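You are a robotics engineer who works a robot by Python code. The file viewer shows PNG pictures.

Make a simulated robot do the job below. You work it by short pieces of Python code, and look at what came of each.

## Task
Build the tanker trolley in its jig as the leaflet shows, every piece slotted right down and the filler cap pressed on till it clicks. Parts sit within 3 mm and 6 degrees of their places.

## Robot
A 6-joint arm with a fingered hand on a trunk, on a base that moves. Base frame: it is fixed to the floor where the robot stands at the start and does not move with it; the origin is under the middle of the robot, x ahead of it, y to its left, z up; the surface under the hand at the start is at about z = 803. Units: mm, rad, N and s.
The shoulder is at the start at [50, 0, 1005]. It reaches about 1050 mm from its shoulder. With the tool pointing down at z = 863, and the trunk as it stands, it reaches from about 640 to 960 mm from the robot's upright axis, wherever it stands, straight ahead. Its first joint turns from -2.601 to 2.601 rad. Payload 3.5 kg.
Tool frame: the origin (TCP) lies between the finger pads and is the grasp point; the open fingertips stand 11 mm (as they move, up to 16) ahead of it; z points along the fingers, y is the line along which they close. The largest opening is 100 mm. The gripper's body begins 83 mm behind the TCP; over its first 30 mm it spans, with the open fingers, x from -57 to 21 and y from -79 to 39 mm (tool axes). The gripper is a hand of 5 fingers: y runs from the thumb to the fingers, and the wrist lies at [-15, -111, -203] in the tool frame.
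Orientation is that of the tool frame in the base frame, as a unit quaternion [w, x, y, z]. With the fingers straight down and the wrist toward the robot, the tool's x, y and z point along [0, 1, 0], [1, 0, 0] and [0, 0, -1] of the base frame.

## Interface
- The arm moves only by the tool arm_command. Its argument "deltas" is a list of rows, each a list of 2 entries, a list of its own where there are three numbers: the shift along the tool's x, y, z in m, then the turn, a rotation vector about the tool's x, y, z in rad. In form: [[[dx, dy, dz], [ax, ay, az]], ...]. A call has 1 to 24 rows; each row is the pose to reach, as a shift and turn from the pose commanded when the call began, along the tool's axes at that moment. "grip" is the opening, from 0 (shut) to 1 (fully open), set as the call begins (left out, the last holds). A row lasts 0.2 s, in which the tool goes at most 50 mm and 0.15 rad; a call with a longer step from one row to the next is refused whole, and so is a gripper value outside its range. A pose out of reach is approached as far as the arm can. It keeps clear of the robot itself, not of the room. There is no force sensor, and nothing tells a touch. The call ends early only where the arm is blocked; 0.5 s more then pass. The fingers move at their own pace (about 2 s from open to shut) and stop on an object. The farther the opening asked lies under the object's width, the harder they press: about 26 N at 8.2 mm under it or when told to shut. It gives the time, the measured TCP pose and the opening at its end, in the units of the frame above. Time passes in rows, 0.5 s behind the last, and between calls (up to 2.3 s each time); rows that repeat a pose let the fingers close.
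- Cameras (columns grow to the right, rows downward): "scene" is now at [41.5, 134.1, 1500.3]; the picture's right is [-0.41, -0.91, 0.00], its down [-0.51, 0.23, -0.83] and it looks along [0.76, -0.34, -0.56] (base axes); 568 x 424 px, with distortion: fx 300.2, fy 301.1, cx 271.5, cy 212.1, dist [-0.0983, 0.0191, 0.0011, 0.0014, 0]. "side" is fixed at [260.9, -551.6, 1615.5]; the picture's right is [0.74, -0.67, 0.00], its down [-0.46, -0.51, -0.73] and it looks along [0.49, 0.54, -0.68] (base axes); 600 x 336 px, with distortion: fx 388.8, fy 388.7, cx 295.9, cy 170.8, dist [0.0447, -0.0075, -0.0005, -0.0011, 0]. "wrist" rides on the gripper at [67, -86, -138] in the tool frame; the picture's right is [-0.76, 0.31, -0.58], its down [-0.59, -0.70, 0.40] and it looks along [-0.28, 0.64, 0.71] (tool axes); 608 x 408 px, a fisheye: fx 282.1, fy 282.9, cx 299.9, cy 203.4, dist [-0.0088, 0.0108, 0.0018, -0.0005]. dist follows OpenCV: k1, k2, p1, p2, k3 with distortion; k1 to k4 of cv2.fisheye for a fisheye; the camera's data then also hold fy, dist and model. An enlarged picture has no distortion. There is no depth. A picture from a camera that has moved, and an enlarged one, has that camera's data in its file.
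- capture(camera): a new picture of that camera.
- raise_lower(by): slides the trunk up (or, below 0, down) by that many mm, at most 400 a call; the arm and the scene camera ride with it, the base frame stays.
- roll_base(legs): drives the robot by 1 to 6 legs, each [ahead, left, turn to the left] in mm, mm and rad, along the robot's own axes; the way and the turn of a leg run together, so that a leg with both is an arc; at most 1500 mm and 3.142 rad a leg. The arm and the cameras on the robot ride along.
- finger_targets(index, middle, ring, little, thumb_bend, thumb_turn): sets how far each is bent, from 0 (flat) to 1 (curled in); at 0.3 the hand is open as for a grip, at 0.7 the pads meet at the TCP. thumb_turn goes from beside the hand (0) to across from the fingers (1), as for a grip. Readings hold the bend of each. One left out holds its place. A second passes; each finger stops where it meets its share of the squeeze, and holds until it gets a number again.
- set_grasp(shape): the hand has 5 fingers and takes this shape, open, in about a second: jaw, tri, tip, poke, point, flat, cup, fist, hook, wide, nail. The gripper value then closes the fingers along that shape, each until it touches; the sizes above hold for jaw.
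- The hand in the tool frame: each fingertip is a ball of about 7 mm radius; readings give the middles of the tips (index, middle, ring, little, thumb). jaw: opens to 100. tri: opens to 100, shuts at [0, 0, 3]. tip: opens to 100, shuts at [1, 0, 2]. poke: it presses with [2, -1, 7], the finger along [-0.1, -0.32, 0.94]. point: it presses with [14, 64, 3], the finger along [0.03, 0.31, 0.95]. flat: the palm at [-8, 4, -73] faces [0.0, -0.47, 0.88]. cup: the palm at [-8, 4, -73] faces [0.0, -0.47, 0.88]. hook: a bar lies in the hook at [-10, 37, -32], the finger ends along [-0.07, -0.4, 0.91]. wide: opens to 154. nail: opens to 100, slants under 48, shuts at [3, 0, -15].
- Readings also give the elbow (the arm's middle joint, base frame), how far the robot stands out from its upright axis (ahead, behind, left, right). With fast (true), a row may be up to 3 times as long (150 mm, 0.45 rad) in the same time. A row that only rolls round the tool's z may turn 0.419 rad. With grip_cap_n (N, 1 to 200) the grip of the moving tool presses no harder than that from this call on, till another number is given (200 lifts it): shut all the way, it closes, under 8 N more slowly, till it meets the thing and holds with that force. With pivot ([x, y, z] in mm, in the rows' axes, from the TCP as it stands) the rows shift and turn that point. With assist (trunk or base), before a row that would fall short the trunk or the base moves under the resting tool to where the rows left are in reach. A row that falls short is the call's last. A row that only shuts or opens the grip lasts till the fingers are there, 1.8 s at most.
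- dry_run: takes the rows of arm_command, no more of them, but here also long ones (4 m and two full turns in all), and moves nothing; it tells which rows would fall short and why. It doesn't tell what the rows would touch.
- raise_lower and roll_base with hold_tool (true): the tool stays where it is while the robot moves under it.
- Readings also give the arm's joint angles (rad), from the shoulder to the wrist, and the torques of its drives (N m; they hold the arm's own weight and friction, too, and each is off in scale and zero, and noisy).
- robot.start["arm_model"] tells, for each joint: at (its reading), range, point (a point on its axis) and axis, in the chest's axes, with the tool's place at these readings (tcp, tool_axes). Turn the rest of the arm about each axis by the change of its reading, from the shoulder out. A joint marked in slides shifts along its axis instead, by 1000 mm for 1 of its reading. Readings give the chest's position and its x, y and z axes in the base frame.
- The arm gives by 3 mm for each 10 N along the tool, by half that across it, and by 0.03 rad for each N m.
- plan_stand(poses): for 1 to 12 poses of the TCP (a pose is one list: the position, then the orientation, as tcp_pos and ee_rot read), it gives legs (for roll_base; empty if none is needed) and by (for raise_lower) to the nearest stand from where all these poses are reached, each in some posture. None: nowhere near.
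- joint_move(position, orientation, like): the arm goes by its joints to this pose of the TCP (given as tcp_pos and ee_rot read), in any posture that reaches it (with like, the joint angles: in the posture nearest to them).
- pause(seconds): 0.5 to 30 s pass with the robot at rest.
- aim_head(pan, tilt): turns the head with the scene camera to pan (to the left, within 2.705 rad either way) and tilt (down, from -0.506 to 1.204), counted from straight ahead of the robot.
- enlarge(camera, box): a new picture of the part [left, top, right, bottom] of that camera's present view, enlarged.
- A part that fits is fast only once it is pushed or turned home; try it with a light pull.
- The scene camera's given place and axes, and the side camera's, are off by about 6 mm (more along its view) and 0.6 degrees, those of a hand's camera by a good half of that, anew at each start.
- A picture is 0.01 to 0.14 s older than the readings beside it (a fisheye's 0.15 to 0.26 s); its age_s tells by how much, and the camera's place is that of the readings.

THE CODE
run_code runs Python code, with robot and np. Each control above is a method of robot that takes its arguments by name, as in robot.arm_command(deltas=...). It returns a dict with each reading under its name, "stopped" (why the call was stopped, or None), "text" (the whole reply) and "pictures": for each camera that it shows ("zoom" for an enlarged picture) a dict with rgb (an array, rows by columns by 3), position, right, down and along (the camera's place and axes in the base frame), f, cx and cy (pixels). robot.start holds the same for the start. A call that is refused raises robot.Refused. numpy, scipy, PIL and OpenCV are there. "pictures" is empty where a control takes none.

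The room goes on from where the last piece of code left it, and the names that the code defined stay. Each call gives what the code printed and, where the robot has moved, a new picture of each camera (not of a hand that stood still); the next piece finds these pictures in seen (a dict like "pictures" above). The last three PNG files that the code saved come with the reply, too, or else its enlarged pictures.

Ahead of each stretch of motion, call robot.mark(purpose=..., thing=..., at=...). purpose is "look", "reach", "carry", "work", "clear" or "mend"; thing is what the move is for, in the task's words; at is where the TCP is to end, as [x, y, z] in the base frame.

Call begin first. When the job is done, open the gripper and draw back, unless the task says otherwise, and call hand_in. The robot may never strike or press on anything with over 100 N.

Request:
begin()

```text
The code runs in /workdir/runs/start0.
clock: 0.0
tcp_pos: [692.9, 267.6, 1153.4]
ee_rot: [0.001, 0.707, 0.707, 0.0]
grip_width: 100.0
shape: jaw
bend: [0.3, 0.3, 0.3, 0.3, 0.3, 0.98]
fingertips: [[6.3, 55.1, -0.1], [-10.9, 56.7, 4.6], [-27.3, 57.1, -0.2], [-43.1, 53.3, -20.5], [0.1, -57.9, 3.0]]
joint angles: [-0.44, 2.112, 0.0, 0.206, -0.26, -1.515, 0.375]
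joint torques: [0.14, 17.47, -0.32, 13.52, -0.19, 0.78, 0.05]
elbow: [506.9, 213.3, 1306.6]
trunk travel left (down, up): [-500.0, 210.0]
robot x, y, heading: [1.5, -0.2, 0.004]
stands out: [765.0, 310.0, 352.0, 310.0]
chest position: [0.9, 0.5, 1004.4]
chest axes: [[1.0, 0.0, -0.0007], [0.0, 1.0, -0.0013], [0.0007, 0.0013, 1.0]]
head pan, tilt: [-0.417, 0.595]
at 0 s; pictures: scene, wrist, side
```

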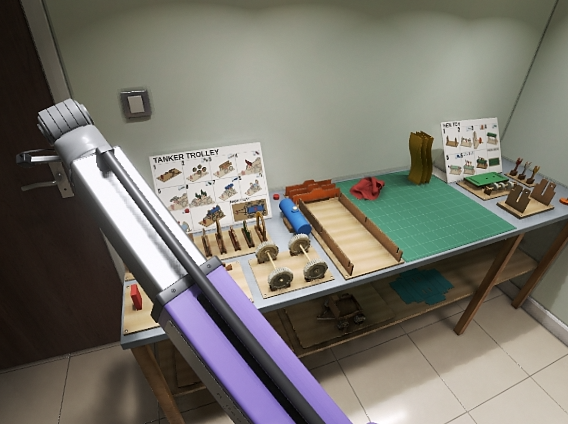

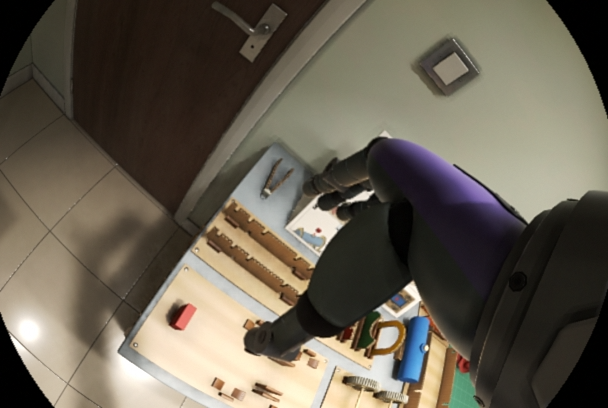

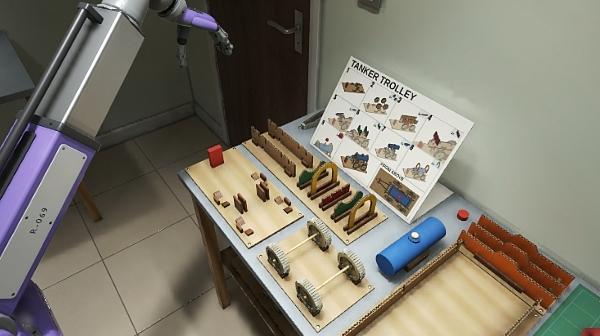

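```python
import numpy as np
from PIL import Image
print(robot.start.keys())
print(robot.start['arm_model'])
def sv(p,name):
    Image.fromarray(p['rgb']).save(name)
def enl(cam,box,name):
    r=robot.enlarge(camera=cam,box=box)
    p=r['pictures']['zoom']
    sv(p,name)
    print(p['rgb'].shape,{k:v for k,v in p.items() if k!='rgb'})
    return p
a=enl('side',[305,50,480,225],'a.png')
b=enl('side',[175,110,390,260],'b.png')
c=enl('scene',[145,135,280,235],'c.png')
```

```text
dict_keys(['stopped', 'text', 'clock', 'tcp_pos', 'ee_rot', 'grip_width', 'shape', 'bend', 'fingertips', 'joint angles', 'joint torques', 'elbow', 'trunk travel left (down, up)', 'robot x, y, heading', 'stands out', 'chest position', 'chest axes', 'head pan, tilt', 'pictures', 'arm_model'])
{'at': [-0.44017, 2.11115, 0.0, 0.2063, -0.25953, -1.51477, 0.3749], 'range': [[-2.56563, 2.56563], [0.66323, 2.40855], [0.0, 0.0], [0.0, 0.33161], [-2.86234, 2.86234], [-2.00713, 2.00713], [-3.00197, 3.00197]], 'point': [[49.4, -1.1, -129.6], [49.3, -1.3, 0.4], [328.4, 130.1, 185.9], [503.9, 212.6, 302.5], [503.9, 212.6, 302.5], [581.4, 249.1, 354.1], [620.5, 249.2, 302.2]], 'axis': [[0.0007, 0.0013, -1.0], [0.4262, -0.9046, -0.0008], [0.0, 0.0, 0.0], [0.7754, 0.3648, 0.5154], [0.7754, 0.3648, 0.5154], [0.2923, -0.9309, 0.2191], [0.6023, 0.0013, -0.7982]], 'slides': [False, False, False, True, False, False, False], 'tcp': [692.7, 264.4, 151.2], 'tool_axes': [[0.0, 1.0, 0.0015], [1.0, 0.0, 0.0007], [0.0007, 0.0015, -1.0]]}
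(332, 600, 3) {'position': array([ 260.9, -551.6, 1615.5]), 'right': array([ 0.7419, -0.6705,  0.    ]), 'down': array([-0.4584, -0.5073, -0.7298]), 'along': array([ 0.4893,  0.5414, -0.6837]), 'f': 739.6, 'cx': 117.5, 'cy': 228.6, 'age_s': 0.028}
(332, 600, 3) {'position': array([ 260.9, -551.6, 1615.5]), 'right': array([ 0.7419, -0.6705,  0.    ]), 'down': array([-0.4584, -0.5073, -0.7298]), 'along': array([ 0.4893,  0.5414, -0.6837]), 'f': 861.7, 'cx': 329.1, 'cy': 134.5, 'age_s': 0.028}
(421, 568, 3) {'position': array([  41.5,  134.1, 1500.3]), 'right': array([-0.4052, -0.9142,  0.0014]), 'down': array([-0.5136,  0.2263, -0.8277]), 'along': array([ 0.7564, -0.3361, -0.5612]), 'f': 1231.3, 'cx': 533.0, 'cy': 325.0, 'age_s': 0.019}
at 0 s; pictures: a.png, b.png, c.png
```

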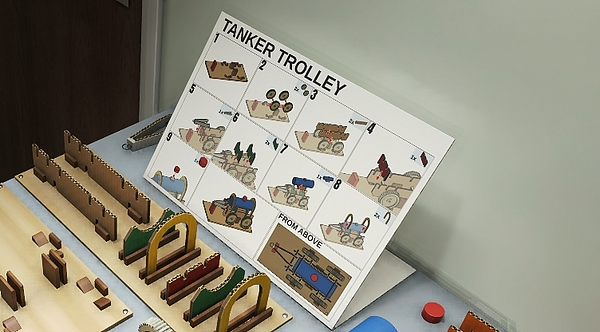

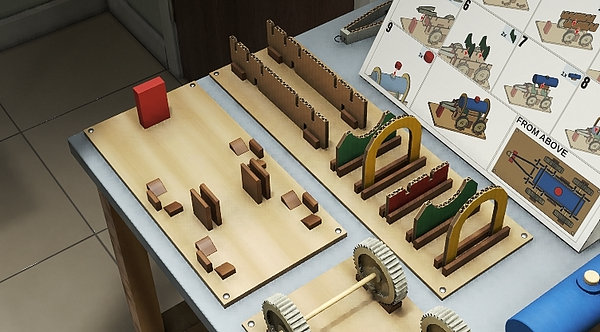

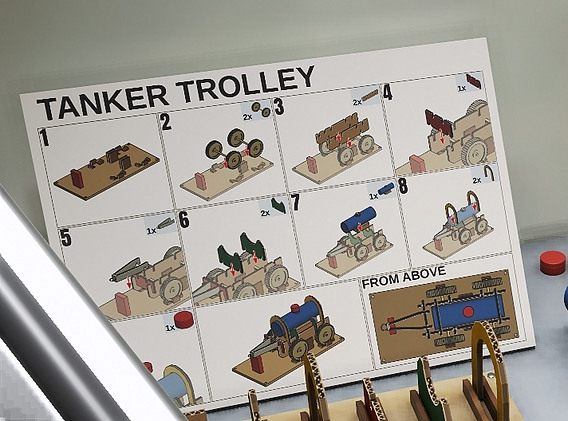

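```python
def up(p,name,s=2):
    im=Image.fromarray(p['rgb']); im=im.resize((im.width*s,im.height*s),Image.LANCZOS); im.save(name)
def enl(cam,box,name,s=2):
    r=robot.enlarge(camera=cam,box=box)
    p=r['pictures']['zoom']
    up(p,name,s)
    print(p['rgb'].shape,p['f'],p['cx'],p['cy'])
    return p
a=enl('scene',[152,155,216,203],'a.png')
b=enl('scene',[205,148,269,196],'b.png')
c=enl('scene',[200,183,274,230],'c.png')
```

```text
(421, 568, 3) 2567.6 1044.5 498.2
(421, 568, 3) 2605.6 586.5 560.7
(421, 568, 3) 2287.5 549.2 253.4
at 0 s; pictures: a.png, b.png, c.png
```

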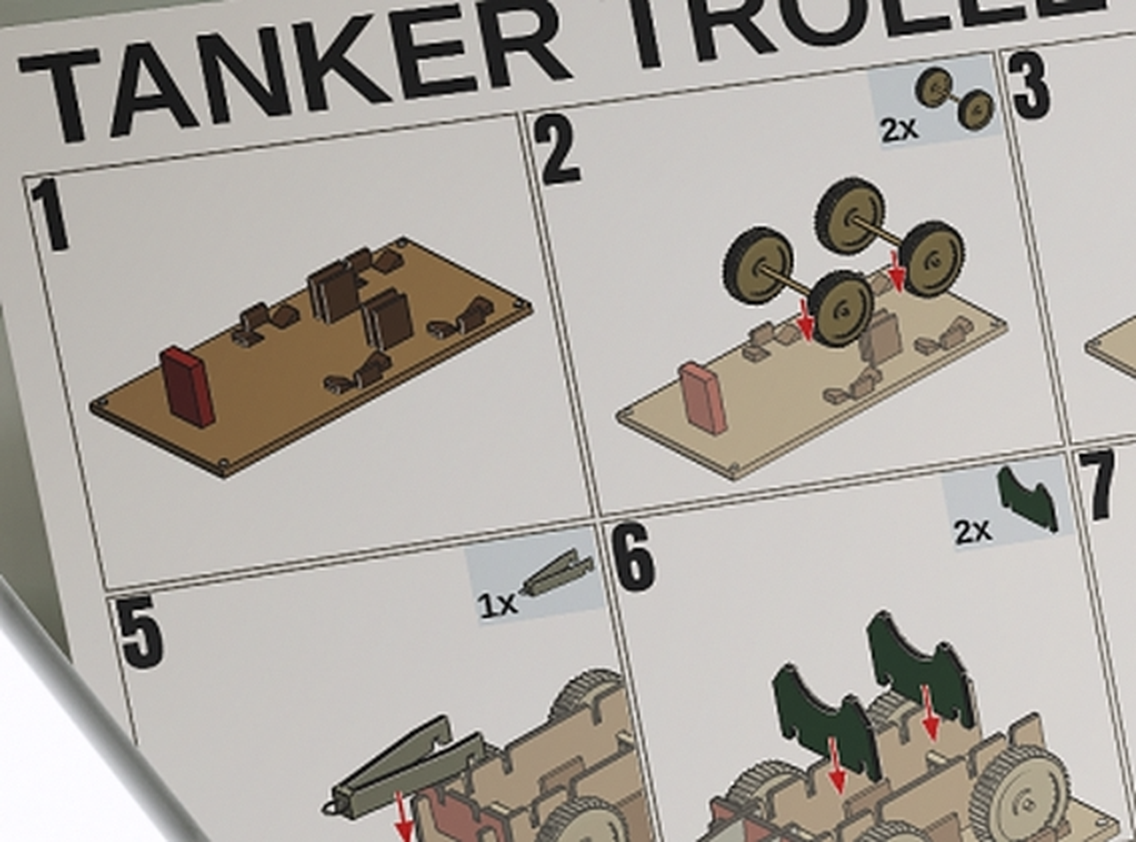

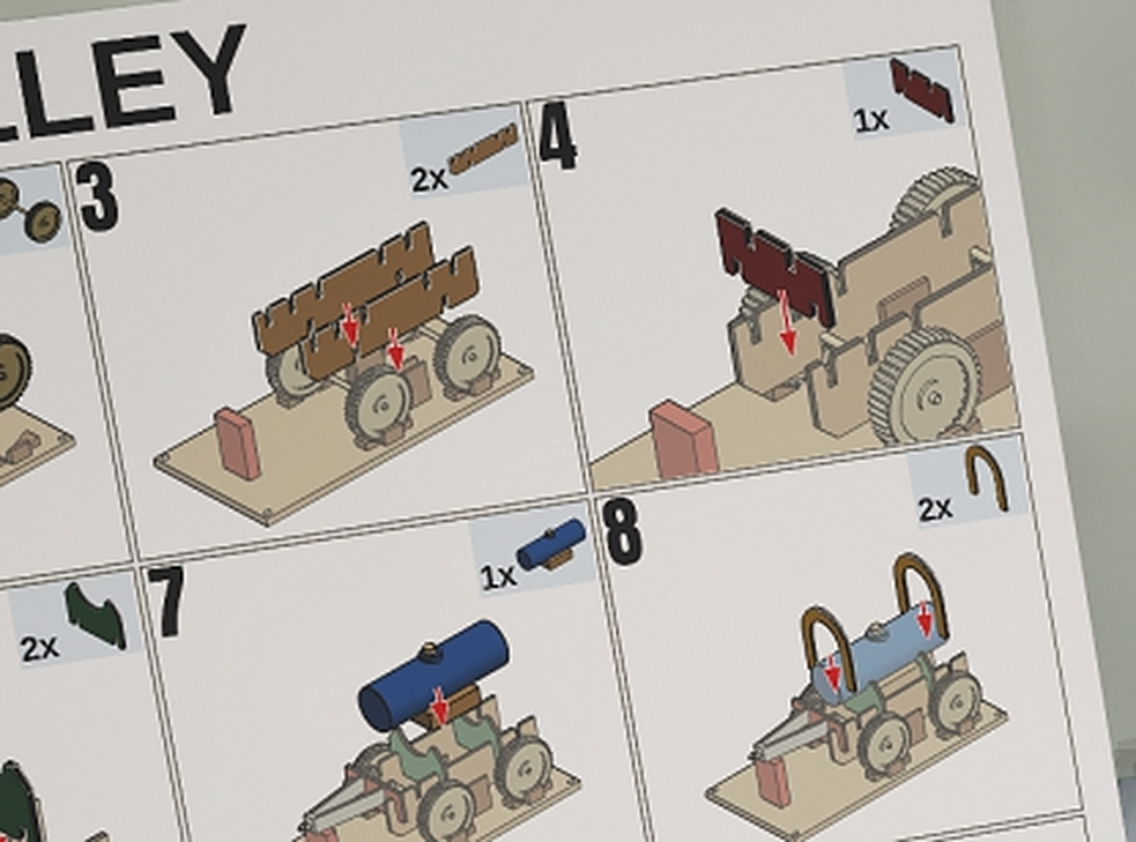

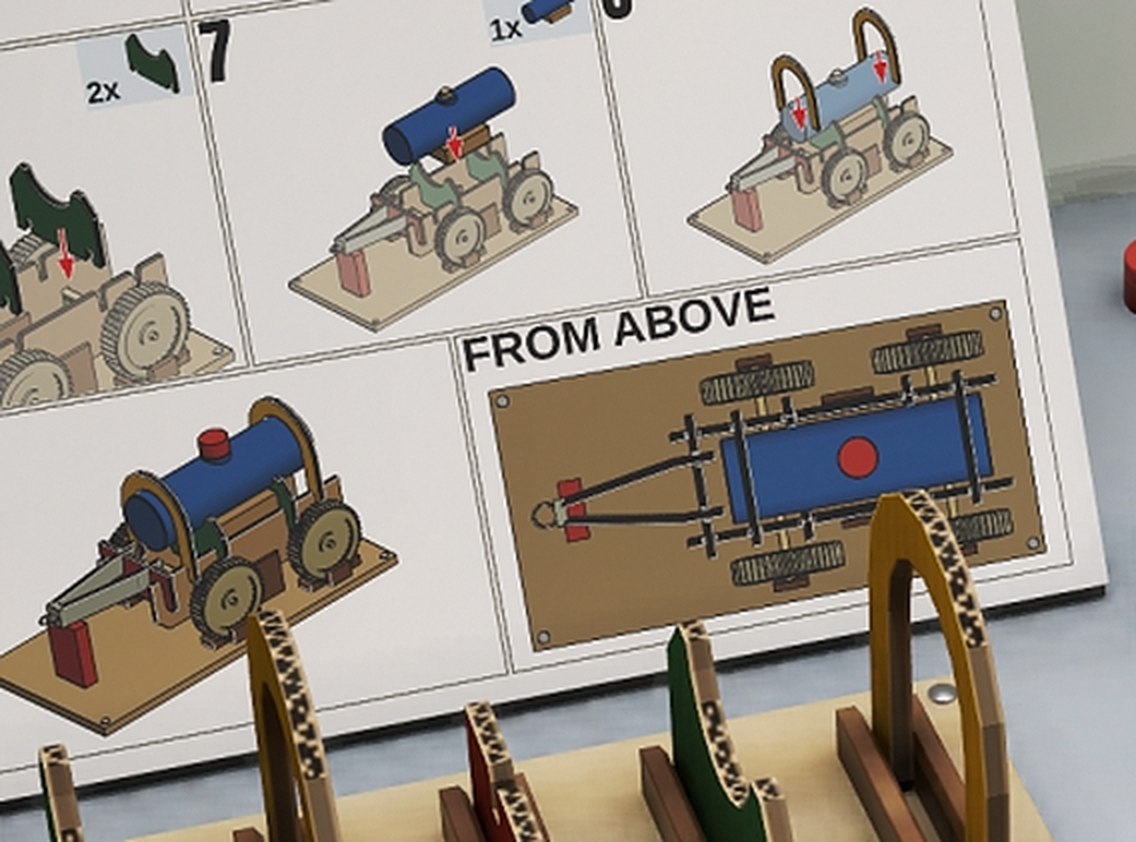

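```python
a=enl('side',[180,135,310,255],'a.png')
b=enl('side',[235,110,335,166],'b.png')
c=enl('side',[285,150,395,250],'c.png')
```

```text
(332, 600, 3) 1076.8 440.1 99.0
(332, 600, 3) 2307.4 364.3 360.4
(332, 600, 3) 1292.2 153.7 69.0
at 0 s; pictures: a.png, b.png, c.png
```

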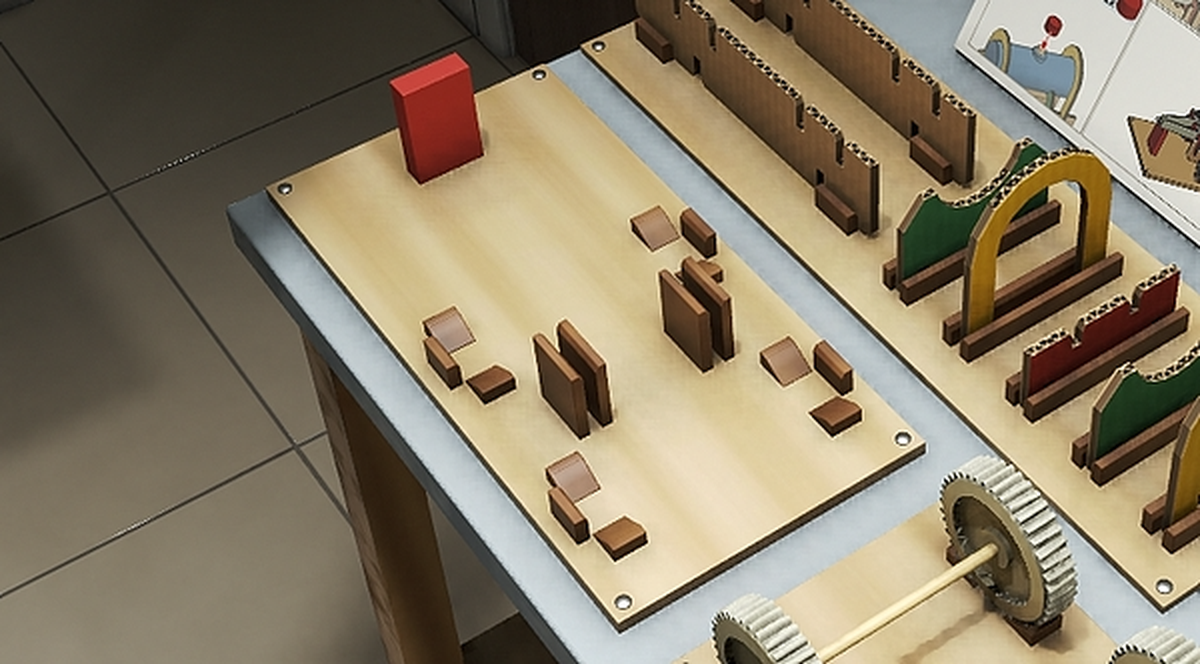

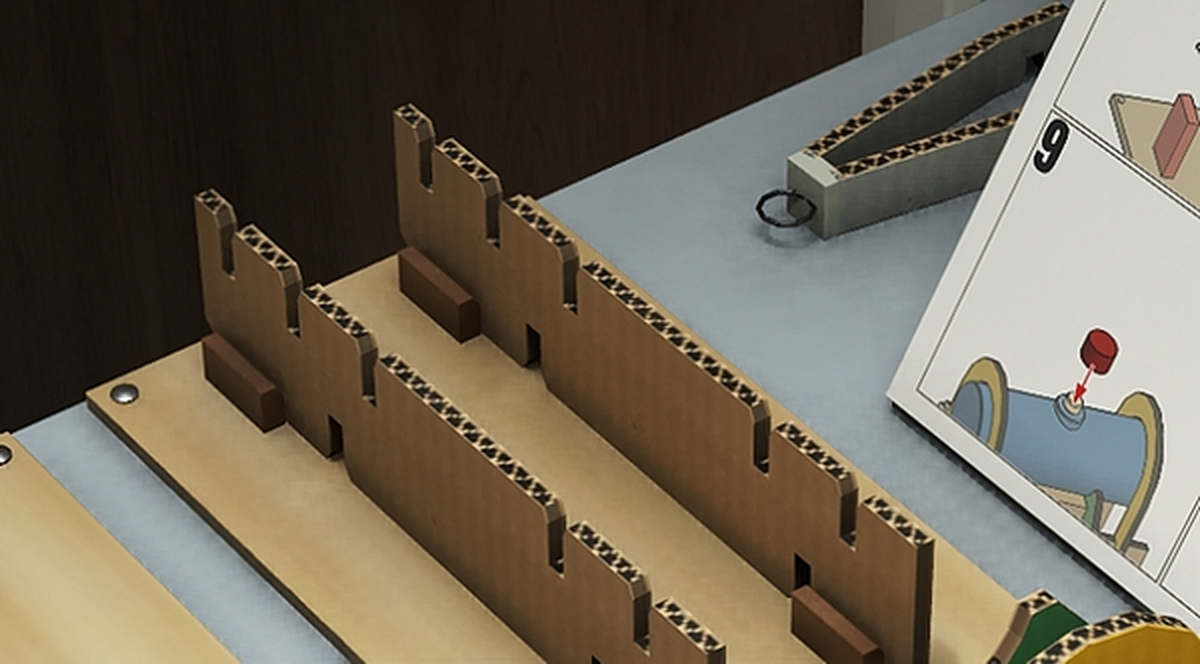

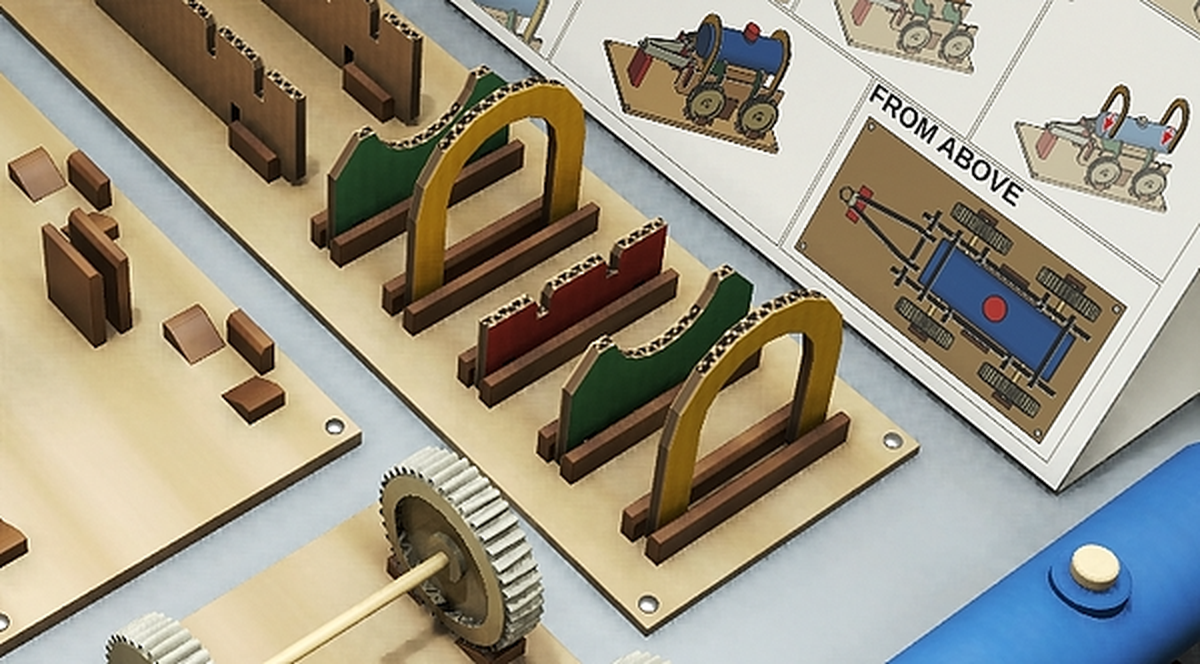

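```python
a=enl('side',[255,210,385,330],'a.png')
b=enl('side',[370,195,480,285],'b.png')
c=enl('side',[305,100,405,175],'c.png')
```

```text
(332, 600, 3) 1084.1 232.8 -109.3
(332, 600, 3) 1439.0 -174.6 -89.1
(332, 600, 3) 1722.4 38.6 313.1
at 0 s; pictures: a.png, b.png, c.png
```

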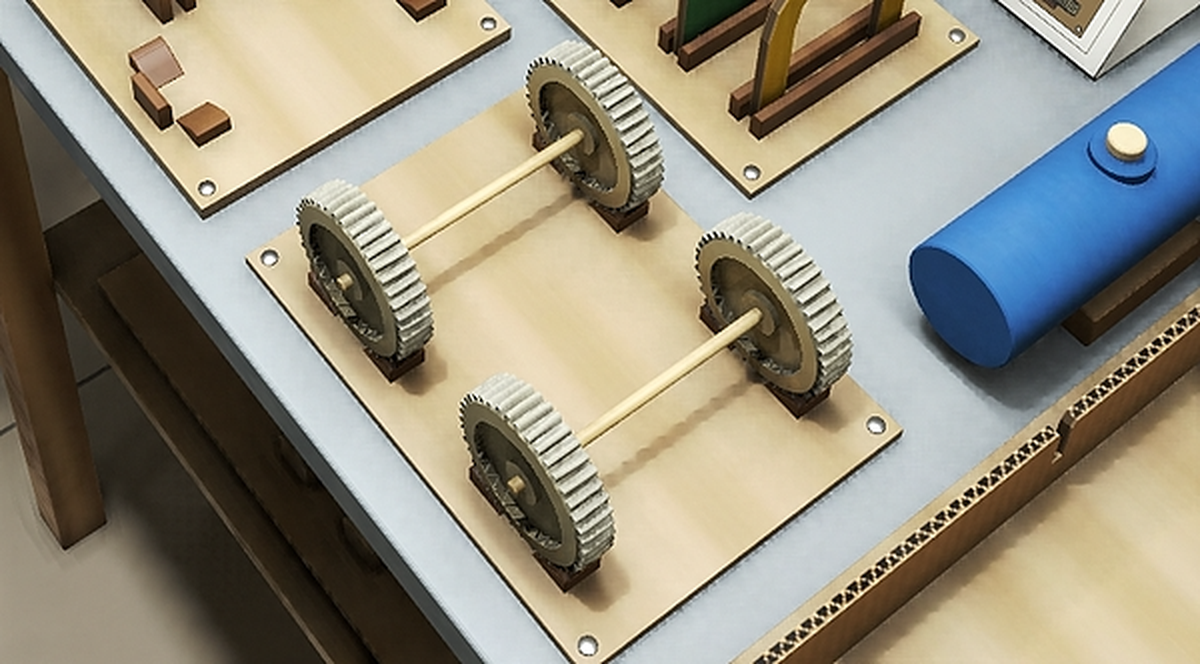

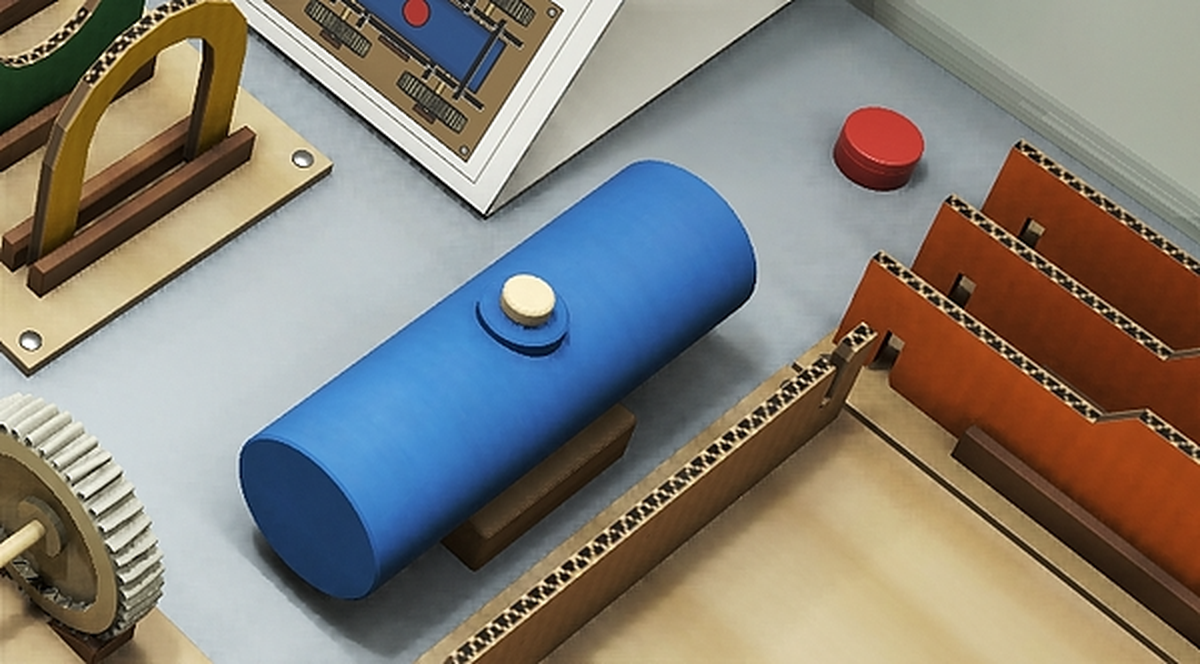

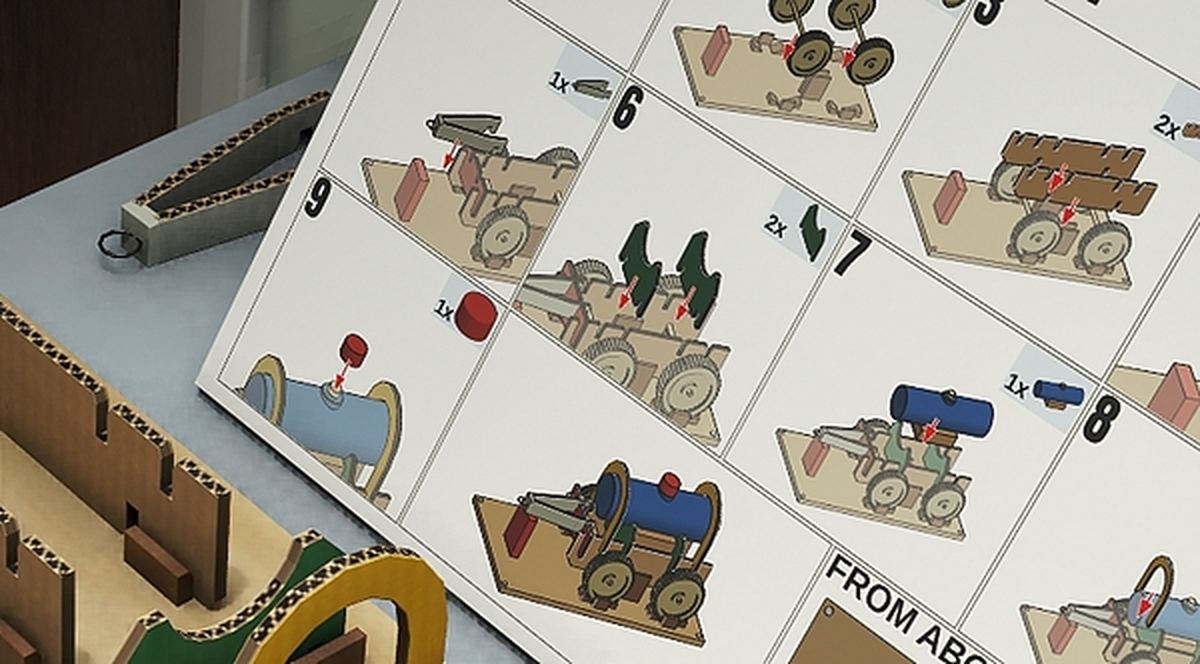

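```python
import cv2, pickle, os
from scipy.spatial.transform import Rotation as Rot
S0=robot.start['pictures']
for k,p in S0.items(): print(k,{kk:v for kk,v in p.items() if kk!='rgb'})
def camR(p): return np.array([p['right'],p['down'],p['along']],float)
def ray(p,u,v):
    if 'dist' in p and p['dist'] is not None:
        K=np.array([[p['f'],0,p['cx']],[0,p.get('fy',p['f']),p['cy']],[0,0,1]],float)
        pt=np.array([[[u,v]]],float)
        if p.get('model','')=='fisheye' or len(p['dist'])==4:
            x,y=cv2.fisheye.undistortPoints(pt,K,np.array(p['dist'],float))[0,0]
        else:
            x,y=cv2.undistortPoints(pt,K,np.array(p['dist'],float))[0,0]
    else:
        x=(u-p['cx'])/p['f']; y=(v-p['cy'])/p['f']
    d=camR(p).T@np.array([x,y,1.0]); return np.array(p['position'],float),d/np.linalg.norm(d)
def onz(p,u,v,z):
    o,d=ray(p,u,v); return o+d*(z-o[2])/d[2]
s=S0['side']
for n,(u,v,z) in dict(jigA=(186,167,809),jigB=(232,147,809),jigC=(304,215,809),jigD=(249,246,809),tabcorner=(178,172,803),cap=(463,214,815),tankneck=(414,235,880),drawring=(300,127,812),rack1=(241,143,809),rack2=(347,244,809),rack3=(387,217,809),wp1=(257,257,809),wp2=(318,331,809),wp3=(375,287,809),leafL=(310,143,803),leafR=(409,223,803),leaftopL=(352,56,1000),leaftopR=(474,122,1000)).items():
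    print(n,onz(s,u,v,z).round(0))
```

```text
scene {'position': array([  41.5,  134.1, 1500.3]), 'right': array([-0.4052, -0.9142,  0.0014]), 'down': array([-0.5136,  0.2263, -0.8277]), 'along': array([ 0.7564, -0.3361, -0.5612]), 'f': 300.2, 'cx': 271.5, 'cy': 212.1, 'fy': 301.1, 'dist': array([-0.0983,  0.0191,  0.0011,  0.0014,  0.    ]), 'model': 'radial', 'age_s': 0.019}
wrist {'position': array([ 607.3,  334.4, 1290.6]), 'right': array([ 0.306 , -0.7561,  0.5787]), 'down': array([-0.7036, -0.5889, -0.3975]), 'along': array([ 0.6413, -0.2855, -0.7121]), 'f': 282.1, 'cx': 299.9, 'cy': 203.4, 'fy': 282.9, 'dist': array([-0.0088,  0.0108,  0.0018, -0.0005]), 'model': 'fisheye', 'age_s': 0.25}
side {'position': array([ 260.9, -551.6, 1615.5]), 'right': array([ 0.7419, -0.6705,  0.    ]), 'down': array([-0.4584, -0.5073, -0.7298]), 'along': array([ 0.4893,  0.5414, -0.6837]), 'f': 388.8, 'cx': 295.9, 'cy': 170.8, 'fy': 388.7, 'dist': array([ 0.0447, -0.0075, -0.0005, -0.0011,  0.    ]), 'model': 'radial', 'age_s': 0.028}
jigA [601. 324. 809.]
jigB [760. 310. 809.]
jigC [737. -57. 809.]
jigD [566. -39. 809.]
tabcorner [574. 327. 803.]
cap [1052. -343.  815.]
tankneck [ 845. -318.  880.]
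drawring [994. 238. 812.]
rack1 [794. 307. 809.]
rack2 [ 753. -200.  809.]
rack3 [ 898. -212.  809.]
wp1 [560. -78. 809.]
wp2 [ 543. -309.  809.]
wp3 [ 711. -324.  809.]
leafL [967. 160. 803.]
leafR [ 930. -261.  803.]
leaftopL [1219.  228. 1000.]
leaftopR [1178. -240. 1000.]
at 0 s; pictures: none, as the robot has not moved
```

```python
LIB={}
def enl(cam,box,name=None,s=2,key=None):
    r=robot.enlarge(camera=cam,box=[int(round(x)) for x in box])
    p=r['pictures']['zoom']; p['cam']=cam; p['tcp']=np.array(r['tcp_pos']) if 'tcp_pos' in r else None; p['q']=np.array(r['ee_rot']) if 'ee_rot' in r else None
    p['rd']={k:v for k,v in r.items() if k not in('pictures',)}
    if name: up(p,name,s)
    if key: LIB[key]=p
    return p
a=enl('wrist',[240,140,340,210],'a.png',key='w0_draw')
print({k:v for k,v in a.items() if k!='rgb'})
b=enl('wrist',[180,185,330,320],'b.png',key='w0_rails')
c=enl('wrist',[115,260,330,408],'c.png',key='w0_jig')
print({k:v for k,v in c.items() if k not in('rgb','rd')})
```

```text
{'position': array([ 607.3,  334.4, 1290.6]), 'right': array([ 0.306 , -0.7561,  0.5787]), 'down': array([-0.7036, -0.5889, -0.3975]), 'along': array([ 0.6413, -0.2855, -0.7121]), 'f': 1664.8, 'cx': 365.2, 'cy': 477.0, 'age_s': 0.25, 'cam': 'wrist', 'tcp': None, 'q': None, 'rd': {'stopped': None, 'text': '5.90 times; it has an f, cx and cy of its own', '5.90 times; it has an f, cx and cy of its own': ''}}
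{'position': array([ 607.3,  334.4, 1290.6]), 'right': array([ 0.306 , -0.7561,  0.5787]), 'down': array([-0.7036, -0.5889, -0.3975]), 'along': array([ 0.6413, -0.2855, -0.7121]), 'f': 543.6, 'cx': 536.6, 'cy': -47.6, 'age_s': 0.25, 'cam': 'wrist', 'tcp': None, 'q': None}
at 0 s; pictures: a.png, b.png, c.png
```

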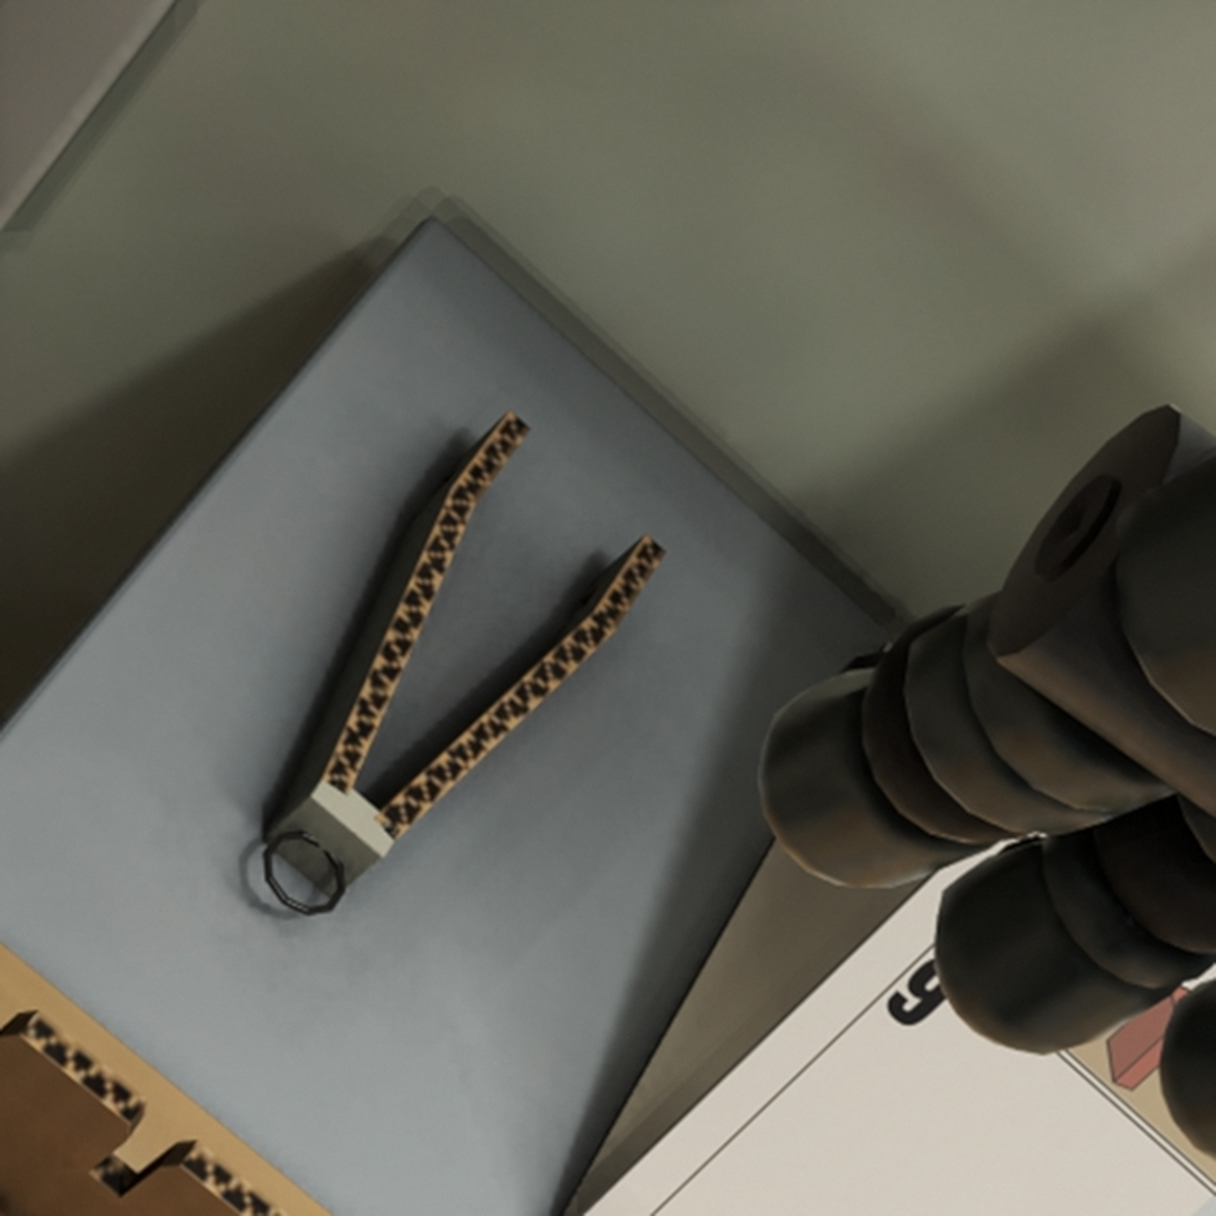

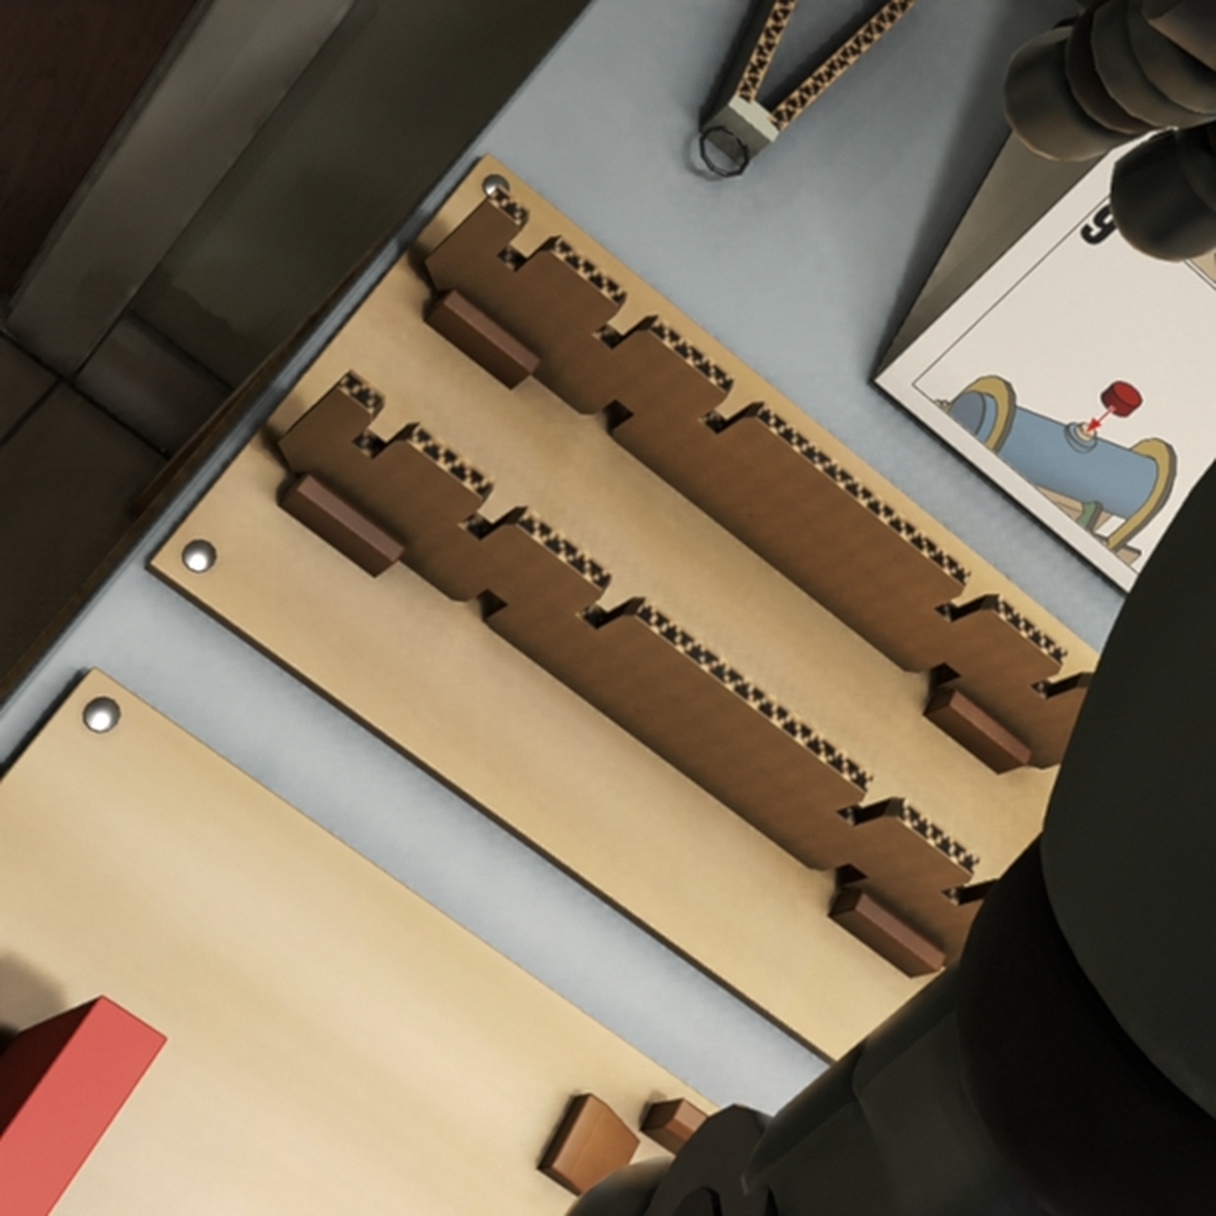

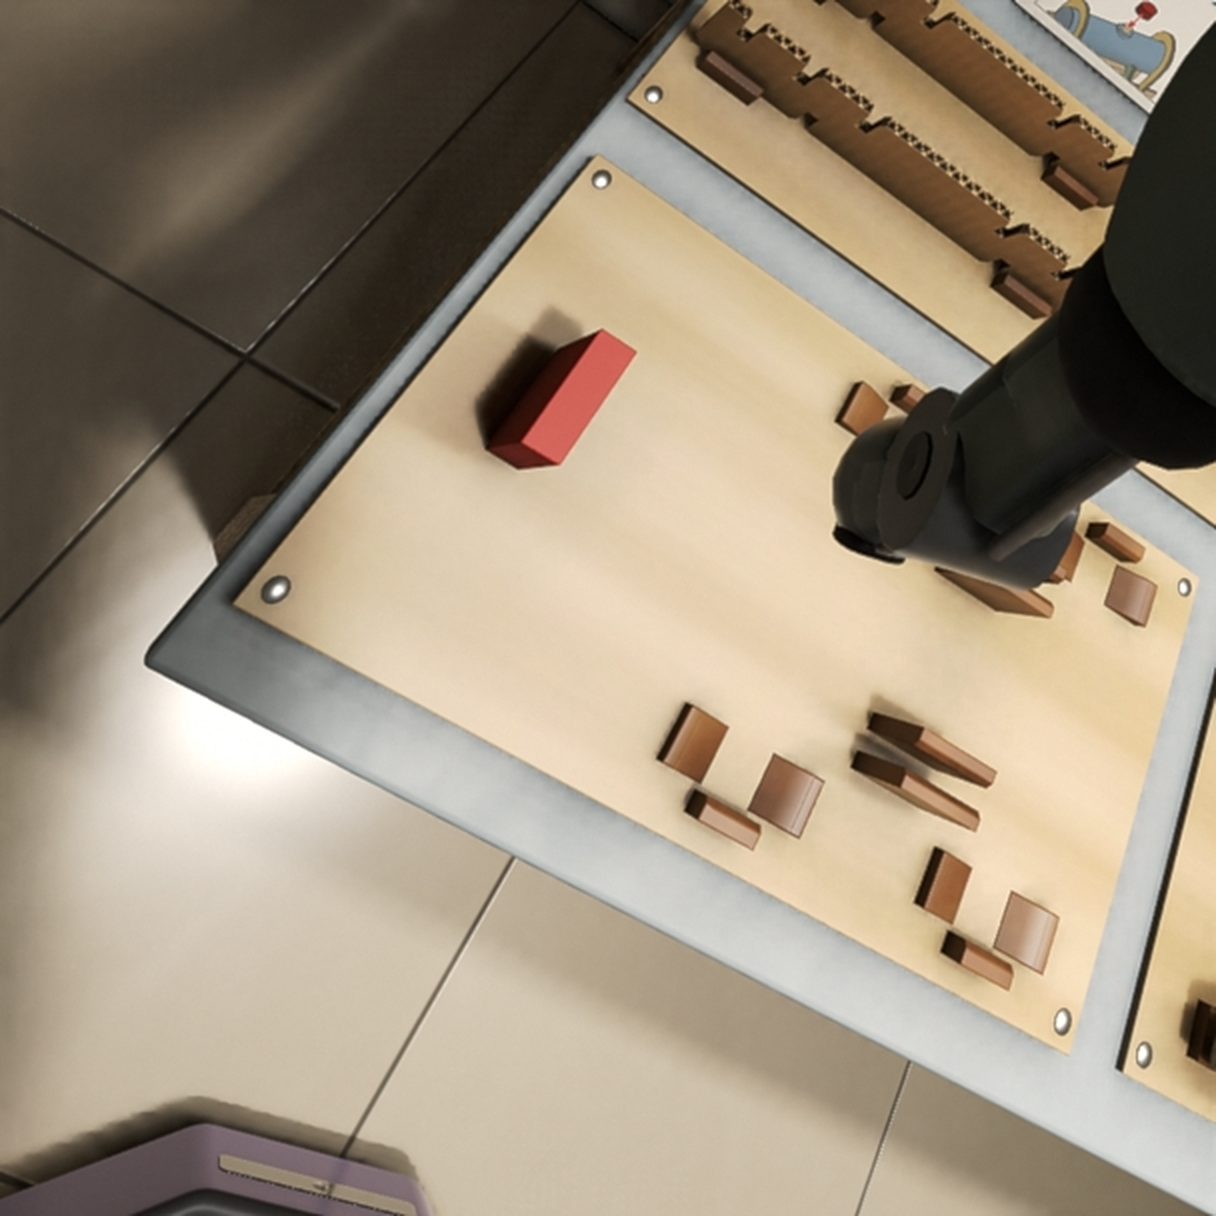

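```python
import time
VIEWS={}
BASE={k:{kk:vv for kk,vv in v.items() if kk!='rgb'} for k,v in S0.items()}
SZ={'scene':(568,424),'side':(600,336),'wrist':(608,408)}
TILE={'scene':(94,70),'side':(100,55),'wrist':(96,96)}
class View:
    def __init__(s,name,cam,p,rd=None):
        s.name=name; s.cam=cam; s.pos=np.array(p['position'],float)
        R=camR(p); U,_,Vt=np.linalg.svd(R); s.R=U@Vt; s.tiles=[]; s.rd=rd; s.full=p; s.d=np.zeros(6); VIEWS[name]=s
    def pose(s):
        c=CAL[s.cam]+s.d
        R=Rot.from_rotvec(c[3:]).as_matrix()@s.R
        return s.pos+s.R.T@c[:3],R
CAL={'scene':np.zeros(6),'side':np.zeros(6),'wrist':np.zeros(6)}
def rawpix(cam,dc):
    b=BASE[cam]; K=np.array([[b['f'],0,b['cx']],[0,b['fy'],b['cy']],[0,0,1]],float); dc=np.atleast_2d(dc).astype(float)
    if cam=='wrist':
        r=np.hypot(dc[:,0],dc[:,1]); th=np.arctan2(r,dc[:,2]); k=b['dist']
        td=th*(1+k[0]*th**2+k[1]*th**4+k[2]*th**6+k[3]*th**8); sc=td/np.maximum(r,1e-12)
        return np.c_[b['f']*dc[:,0]*sc+b['cx'],b['fy']*dc[:,1]*sc+b['cy']]
    x=dc[:,0]/dc[:,2]; y=dc[:,1]/dc[:,2]; k1,k2,p1,p2,k3=b['dist']; r2=x*x+y*y; g=1+k1*r2+k2*r2**2+k3*r2**3
    return np.c_[b['f']*(x*g+2*p1*x*y+p2*(r2+2*x*x))+b['cx'],b['fy']*(y*g+p1*(r2+2*y*y)+2*p2*x*y)+b['cy']]
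def addtile(V,box):
    W,H=SZ[V.cam]; box=[int(round(x)) for x in box]
    box=[max(0,box[0]),max(0,box[1]),min(W,box[2]),min(H,box[3])]
    try: r=robot.enlarge(camera=V.cam,box=box)
    except robot.Refused as e:
        print('refused',box,e); return
    p=r['pictures']['zoom']
    if np.abs(camR(p)-V.R).max()>2e-3 or np.abs(p['position']-V.pos).max()>0.3: print('tile pose differs',V.name,box,np.abs(camR(p)-V.R).max(),p['position']-V.pos)
    V.tiles.append(p); return p
def mosaic(V,reg,ov=0.12,tile=None):
    tw,th=tile or TILE[V.cam]
    nx=max(1,int(np.ceil((reg[2]-reg[0]-tw)/(tw*(1-ov))))+1); ny=max(1,int(np.ceil((reg[3]-reg[1]-th)/(th*(1-ov))))+1)
    xs=np.linspace(reg[0],reg[2]-tw,nx) if nx>1 else [(reg[0]+reg[2]-tw)/2]
    ys=np.linspace(reg[1],reg[3]-th,ny) if ny>1 else [(reg[1]+reg[3]-th)/2]
    for y in ys:
        for x in xs: addtile(V,[x,y,x+tw,y+th])
t=time.time()
rd0={k:v for k,v in robot.start.items() if k!='pictures'}
sd0=View('sd0','side',S0['side'],rd0); mosaic(sd0,[172,50,490,336]); mosaic(sd0,[150,0,250,80])
print(time.time()-t,len(sd0.tiles))
w0=View('w0','wrist',S0['wrist'],rd0); mosaic(w0,[112,140,480,408],tile=(80,80))
sc0=View('sc0','scene',S0['scene'],rd0); mosaic(sc0,[115,135,345,345])
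print(time.time()-t,len(w0.tiles),len(sc0.tiles))
print([round(p['f']) for p in w0.tiles],[p['rgb'].shape for p in w0.tiles][:3])
sv(S0['side'],'a.png')
```

```text
25.200243949890137 26
87.2693977355957 24 12
[1515, 1858, 2060, 2076, 1896, 1566, 1476, 1825, 2041, 2051, 1864, 1527, 1292, 1630, 1783, 1798, 1656, 1344, 1016, 1223, 1385, 1404, 1248, 1046] [(608, 608, 3), (608, 608, 3), (608, 608, 3)]
at 0 s; pictures: a.png
```

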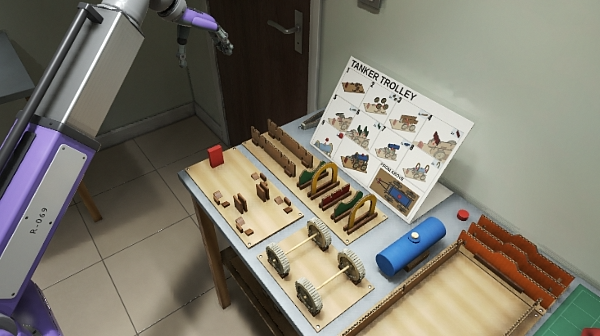

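```python
from PIL import ImageDraw
class Virt:
    # an upright pinhole view with the centre of view V, looking at point P, 'w' mm wide there
    def __init__(s,V,P,w,W=1100,H=800,upv=(0,0,1)):
        s.V=V; pos,R=V.pose(); d=np.array(P,float)-pos; L=np.linalg.norm(d); z=d/L
        x=np.cross(z,upv); x/=np.linalg.norm(x); y=np.cross(z,x)
        s.Q=np.array([x,y,z])@R.T   # camera frame -> virtual frame
        s.f=W*L/w; s.W=W; s.H=H; s.cx=(W-1)/2; s.cy=(H-1)/2
        u,v=np.meshgrid(np.arange(W),np.arange(H)); dc=s.dirs(u,v)
        acc=np.zeros((H,W,3),np.float32); wt=np.zeros((H,W),np.float32)
        for p in V.tiles:
            h,w_=p['rgb'].shape[:2]
            zc=np.maximum(dc[...,2],1e-6)
            mu=(p['f']*dc[...,0]/zc+p['cx']).astype(np.float32); mv=(p['f']*dc[...,1]/zc+p['cy']).astype(np.float32)
            m=np.minimum(np.minimum(mu-1,w_-2-mu),np.minimum(mv-1,h-2-mv))
            if m.max()<=0: continue
            m=np.clip(m/25,0,1)**2*(p['f']/1000)**6
            acc+=cv2.remap(p['rgb'],mu,mv,cv2.INTER_CUBIC).astype(np.float32)*m[...,None]; wt+=m
        s.ok=wt>1e-9
        img=acc/np.maximum(wt,1e-12)[...,None]
        if V.full is not None and 'dist' in V.full:
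            px=rawpix(V.cam,dc.reshape(-1,3)).reshape(H,W,2).astype(np.float32)
            bg=cv2.remap(V.full['rgb'],px[...,0],px[...,1],cv2.INTER_CUBIC)
            img[~s.ok]=bg[~s.ok]
        s.img=np.clip(img,0,255).astype(np.uint8)
    def dirs(s,u,v):
        d=np.stack([(np.asarray(u,float)-s.cx)/s.f,(np.asarray(v,float)-s.cy)/s.f,np.ones_like(np.asarray(u,float))],-1)
        return d@s.Q
    def proj(s,P):
        pos,R=s.V.pose(); d=(np.asarray(P,float)-pos)@R.T@s.Q.T
        return np.stack([s.f*d[...,0]/d[...,2]+s.cx,s.f*d[...,1]/d[...,2]+s.cy],-1)
    def ray(s,u,v):
        pos,R=s.V.pose(); d=s.dirs(u,v)@R; return pos,d/np.linalg.norm(d)
    def onplane(s,u,v,P0,n):
        o,d=s.ray(u,v); return o+d*((np.array(P0,float)-o)@n)/(d@n)
    def onz(s,u,v,z): return s.onplane(u,v,[0,0,z],np.array([0,0,1.]))
    def save(s,name,segs=None,pts=None,gam=1.0,grid=False,col=(0,255,255)):
        im=s.img if gam==1 else (255*(s.img/255.)**gam).astype(np.uint8)
        im=np.ascontiguousarray(im.copy())
        if segs is not None:
            for a,b in segs:
                pa=s.proj(a); pb=s.proj(b)
                if max(np.abs(pa).max(),np.abs(pb).max())>2e4: continue
                cv2.line(im,tuple((pa*16).round().astype(int).tolist()),tuple((pb*16).round().astype(int).tolist()),col,1,cv2.LINE_AA,4)
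        if pts is not None:
            for P in pts:
                p=s.proj(P); cv2.circle(im,tuple((p*16).round().astype(int).tolist()),3*16,(255,0,255),1,cv2.LINE_AA,4)
        if grid:
            for x in range(0,s.W,100):
                cv2.line(im,(x,0),(x,8),(255,255,0),1); cv2.putText(im,str(x),(x+2,20),0,0.4,(255,255,0),1)
            for y in range(0,s.H,100):
                cv2.line(im,(0,y),(8,y),(255,255,0),1); cv2.putText(im,str(y),(10,y+4),0,0.4,(255,255,0),1)
        Image.fromarray(im).save(name)
va=Virt(sd0,[690,110,815],400); va.save('a.png')
vb=Virt(w0,[690,110,815],500,upv=(1,0,0)); vb.save('b.png')
vc=Virt(sc0,[720,-100,815],640); vc.save('c.png')
```

```text
at 0 s; pictures: a.png, b.png, c.png
```

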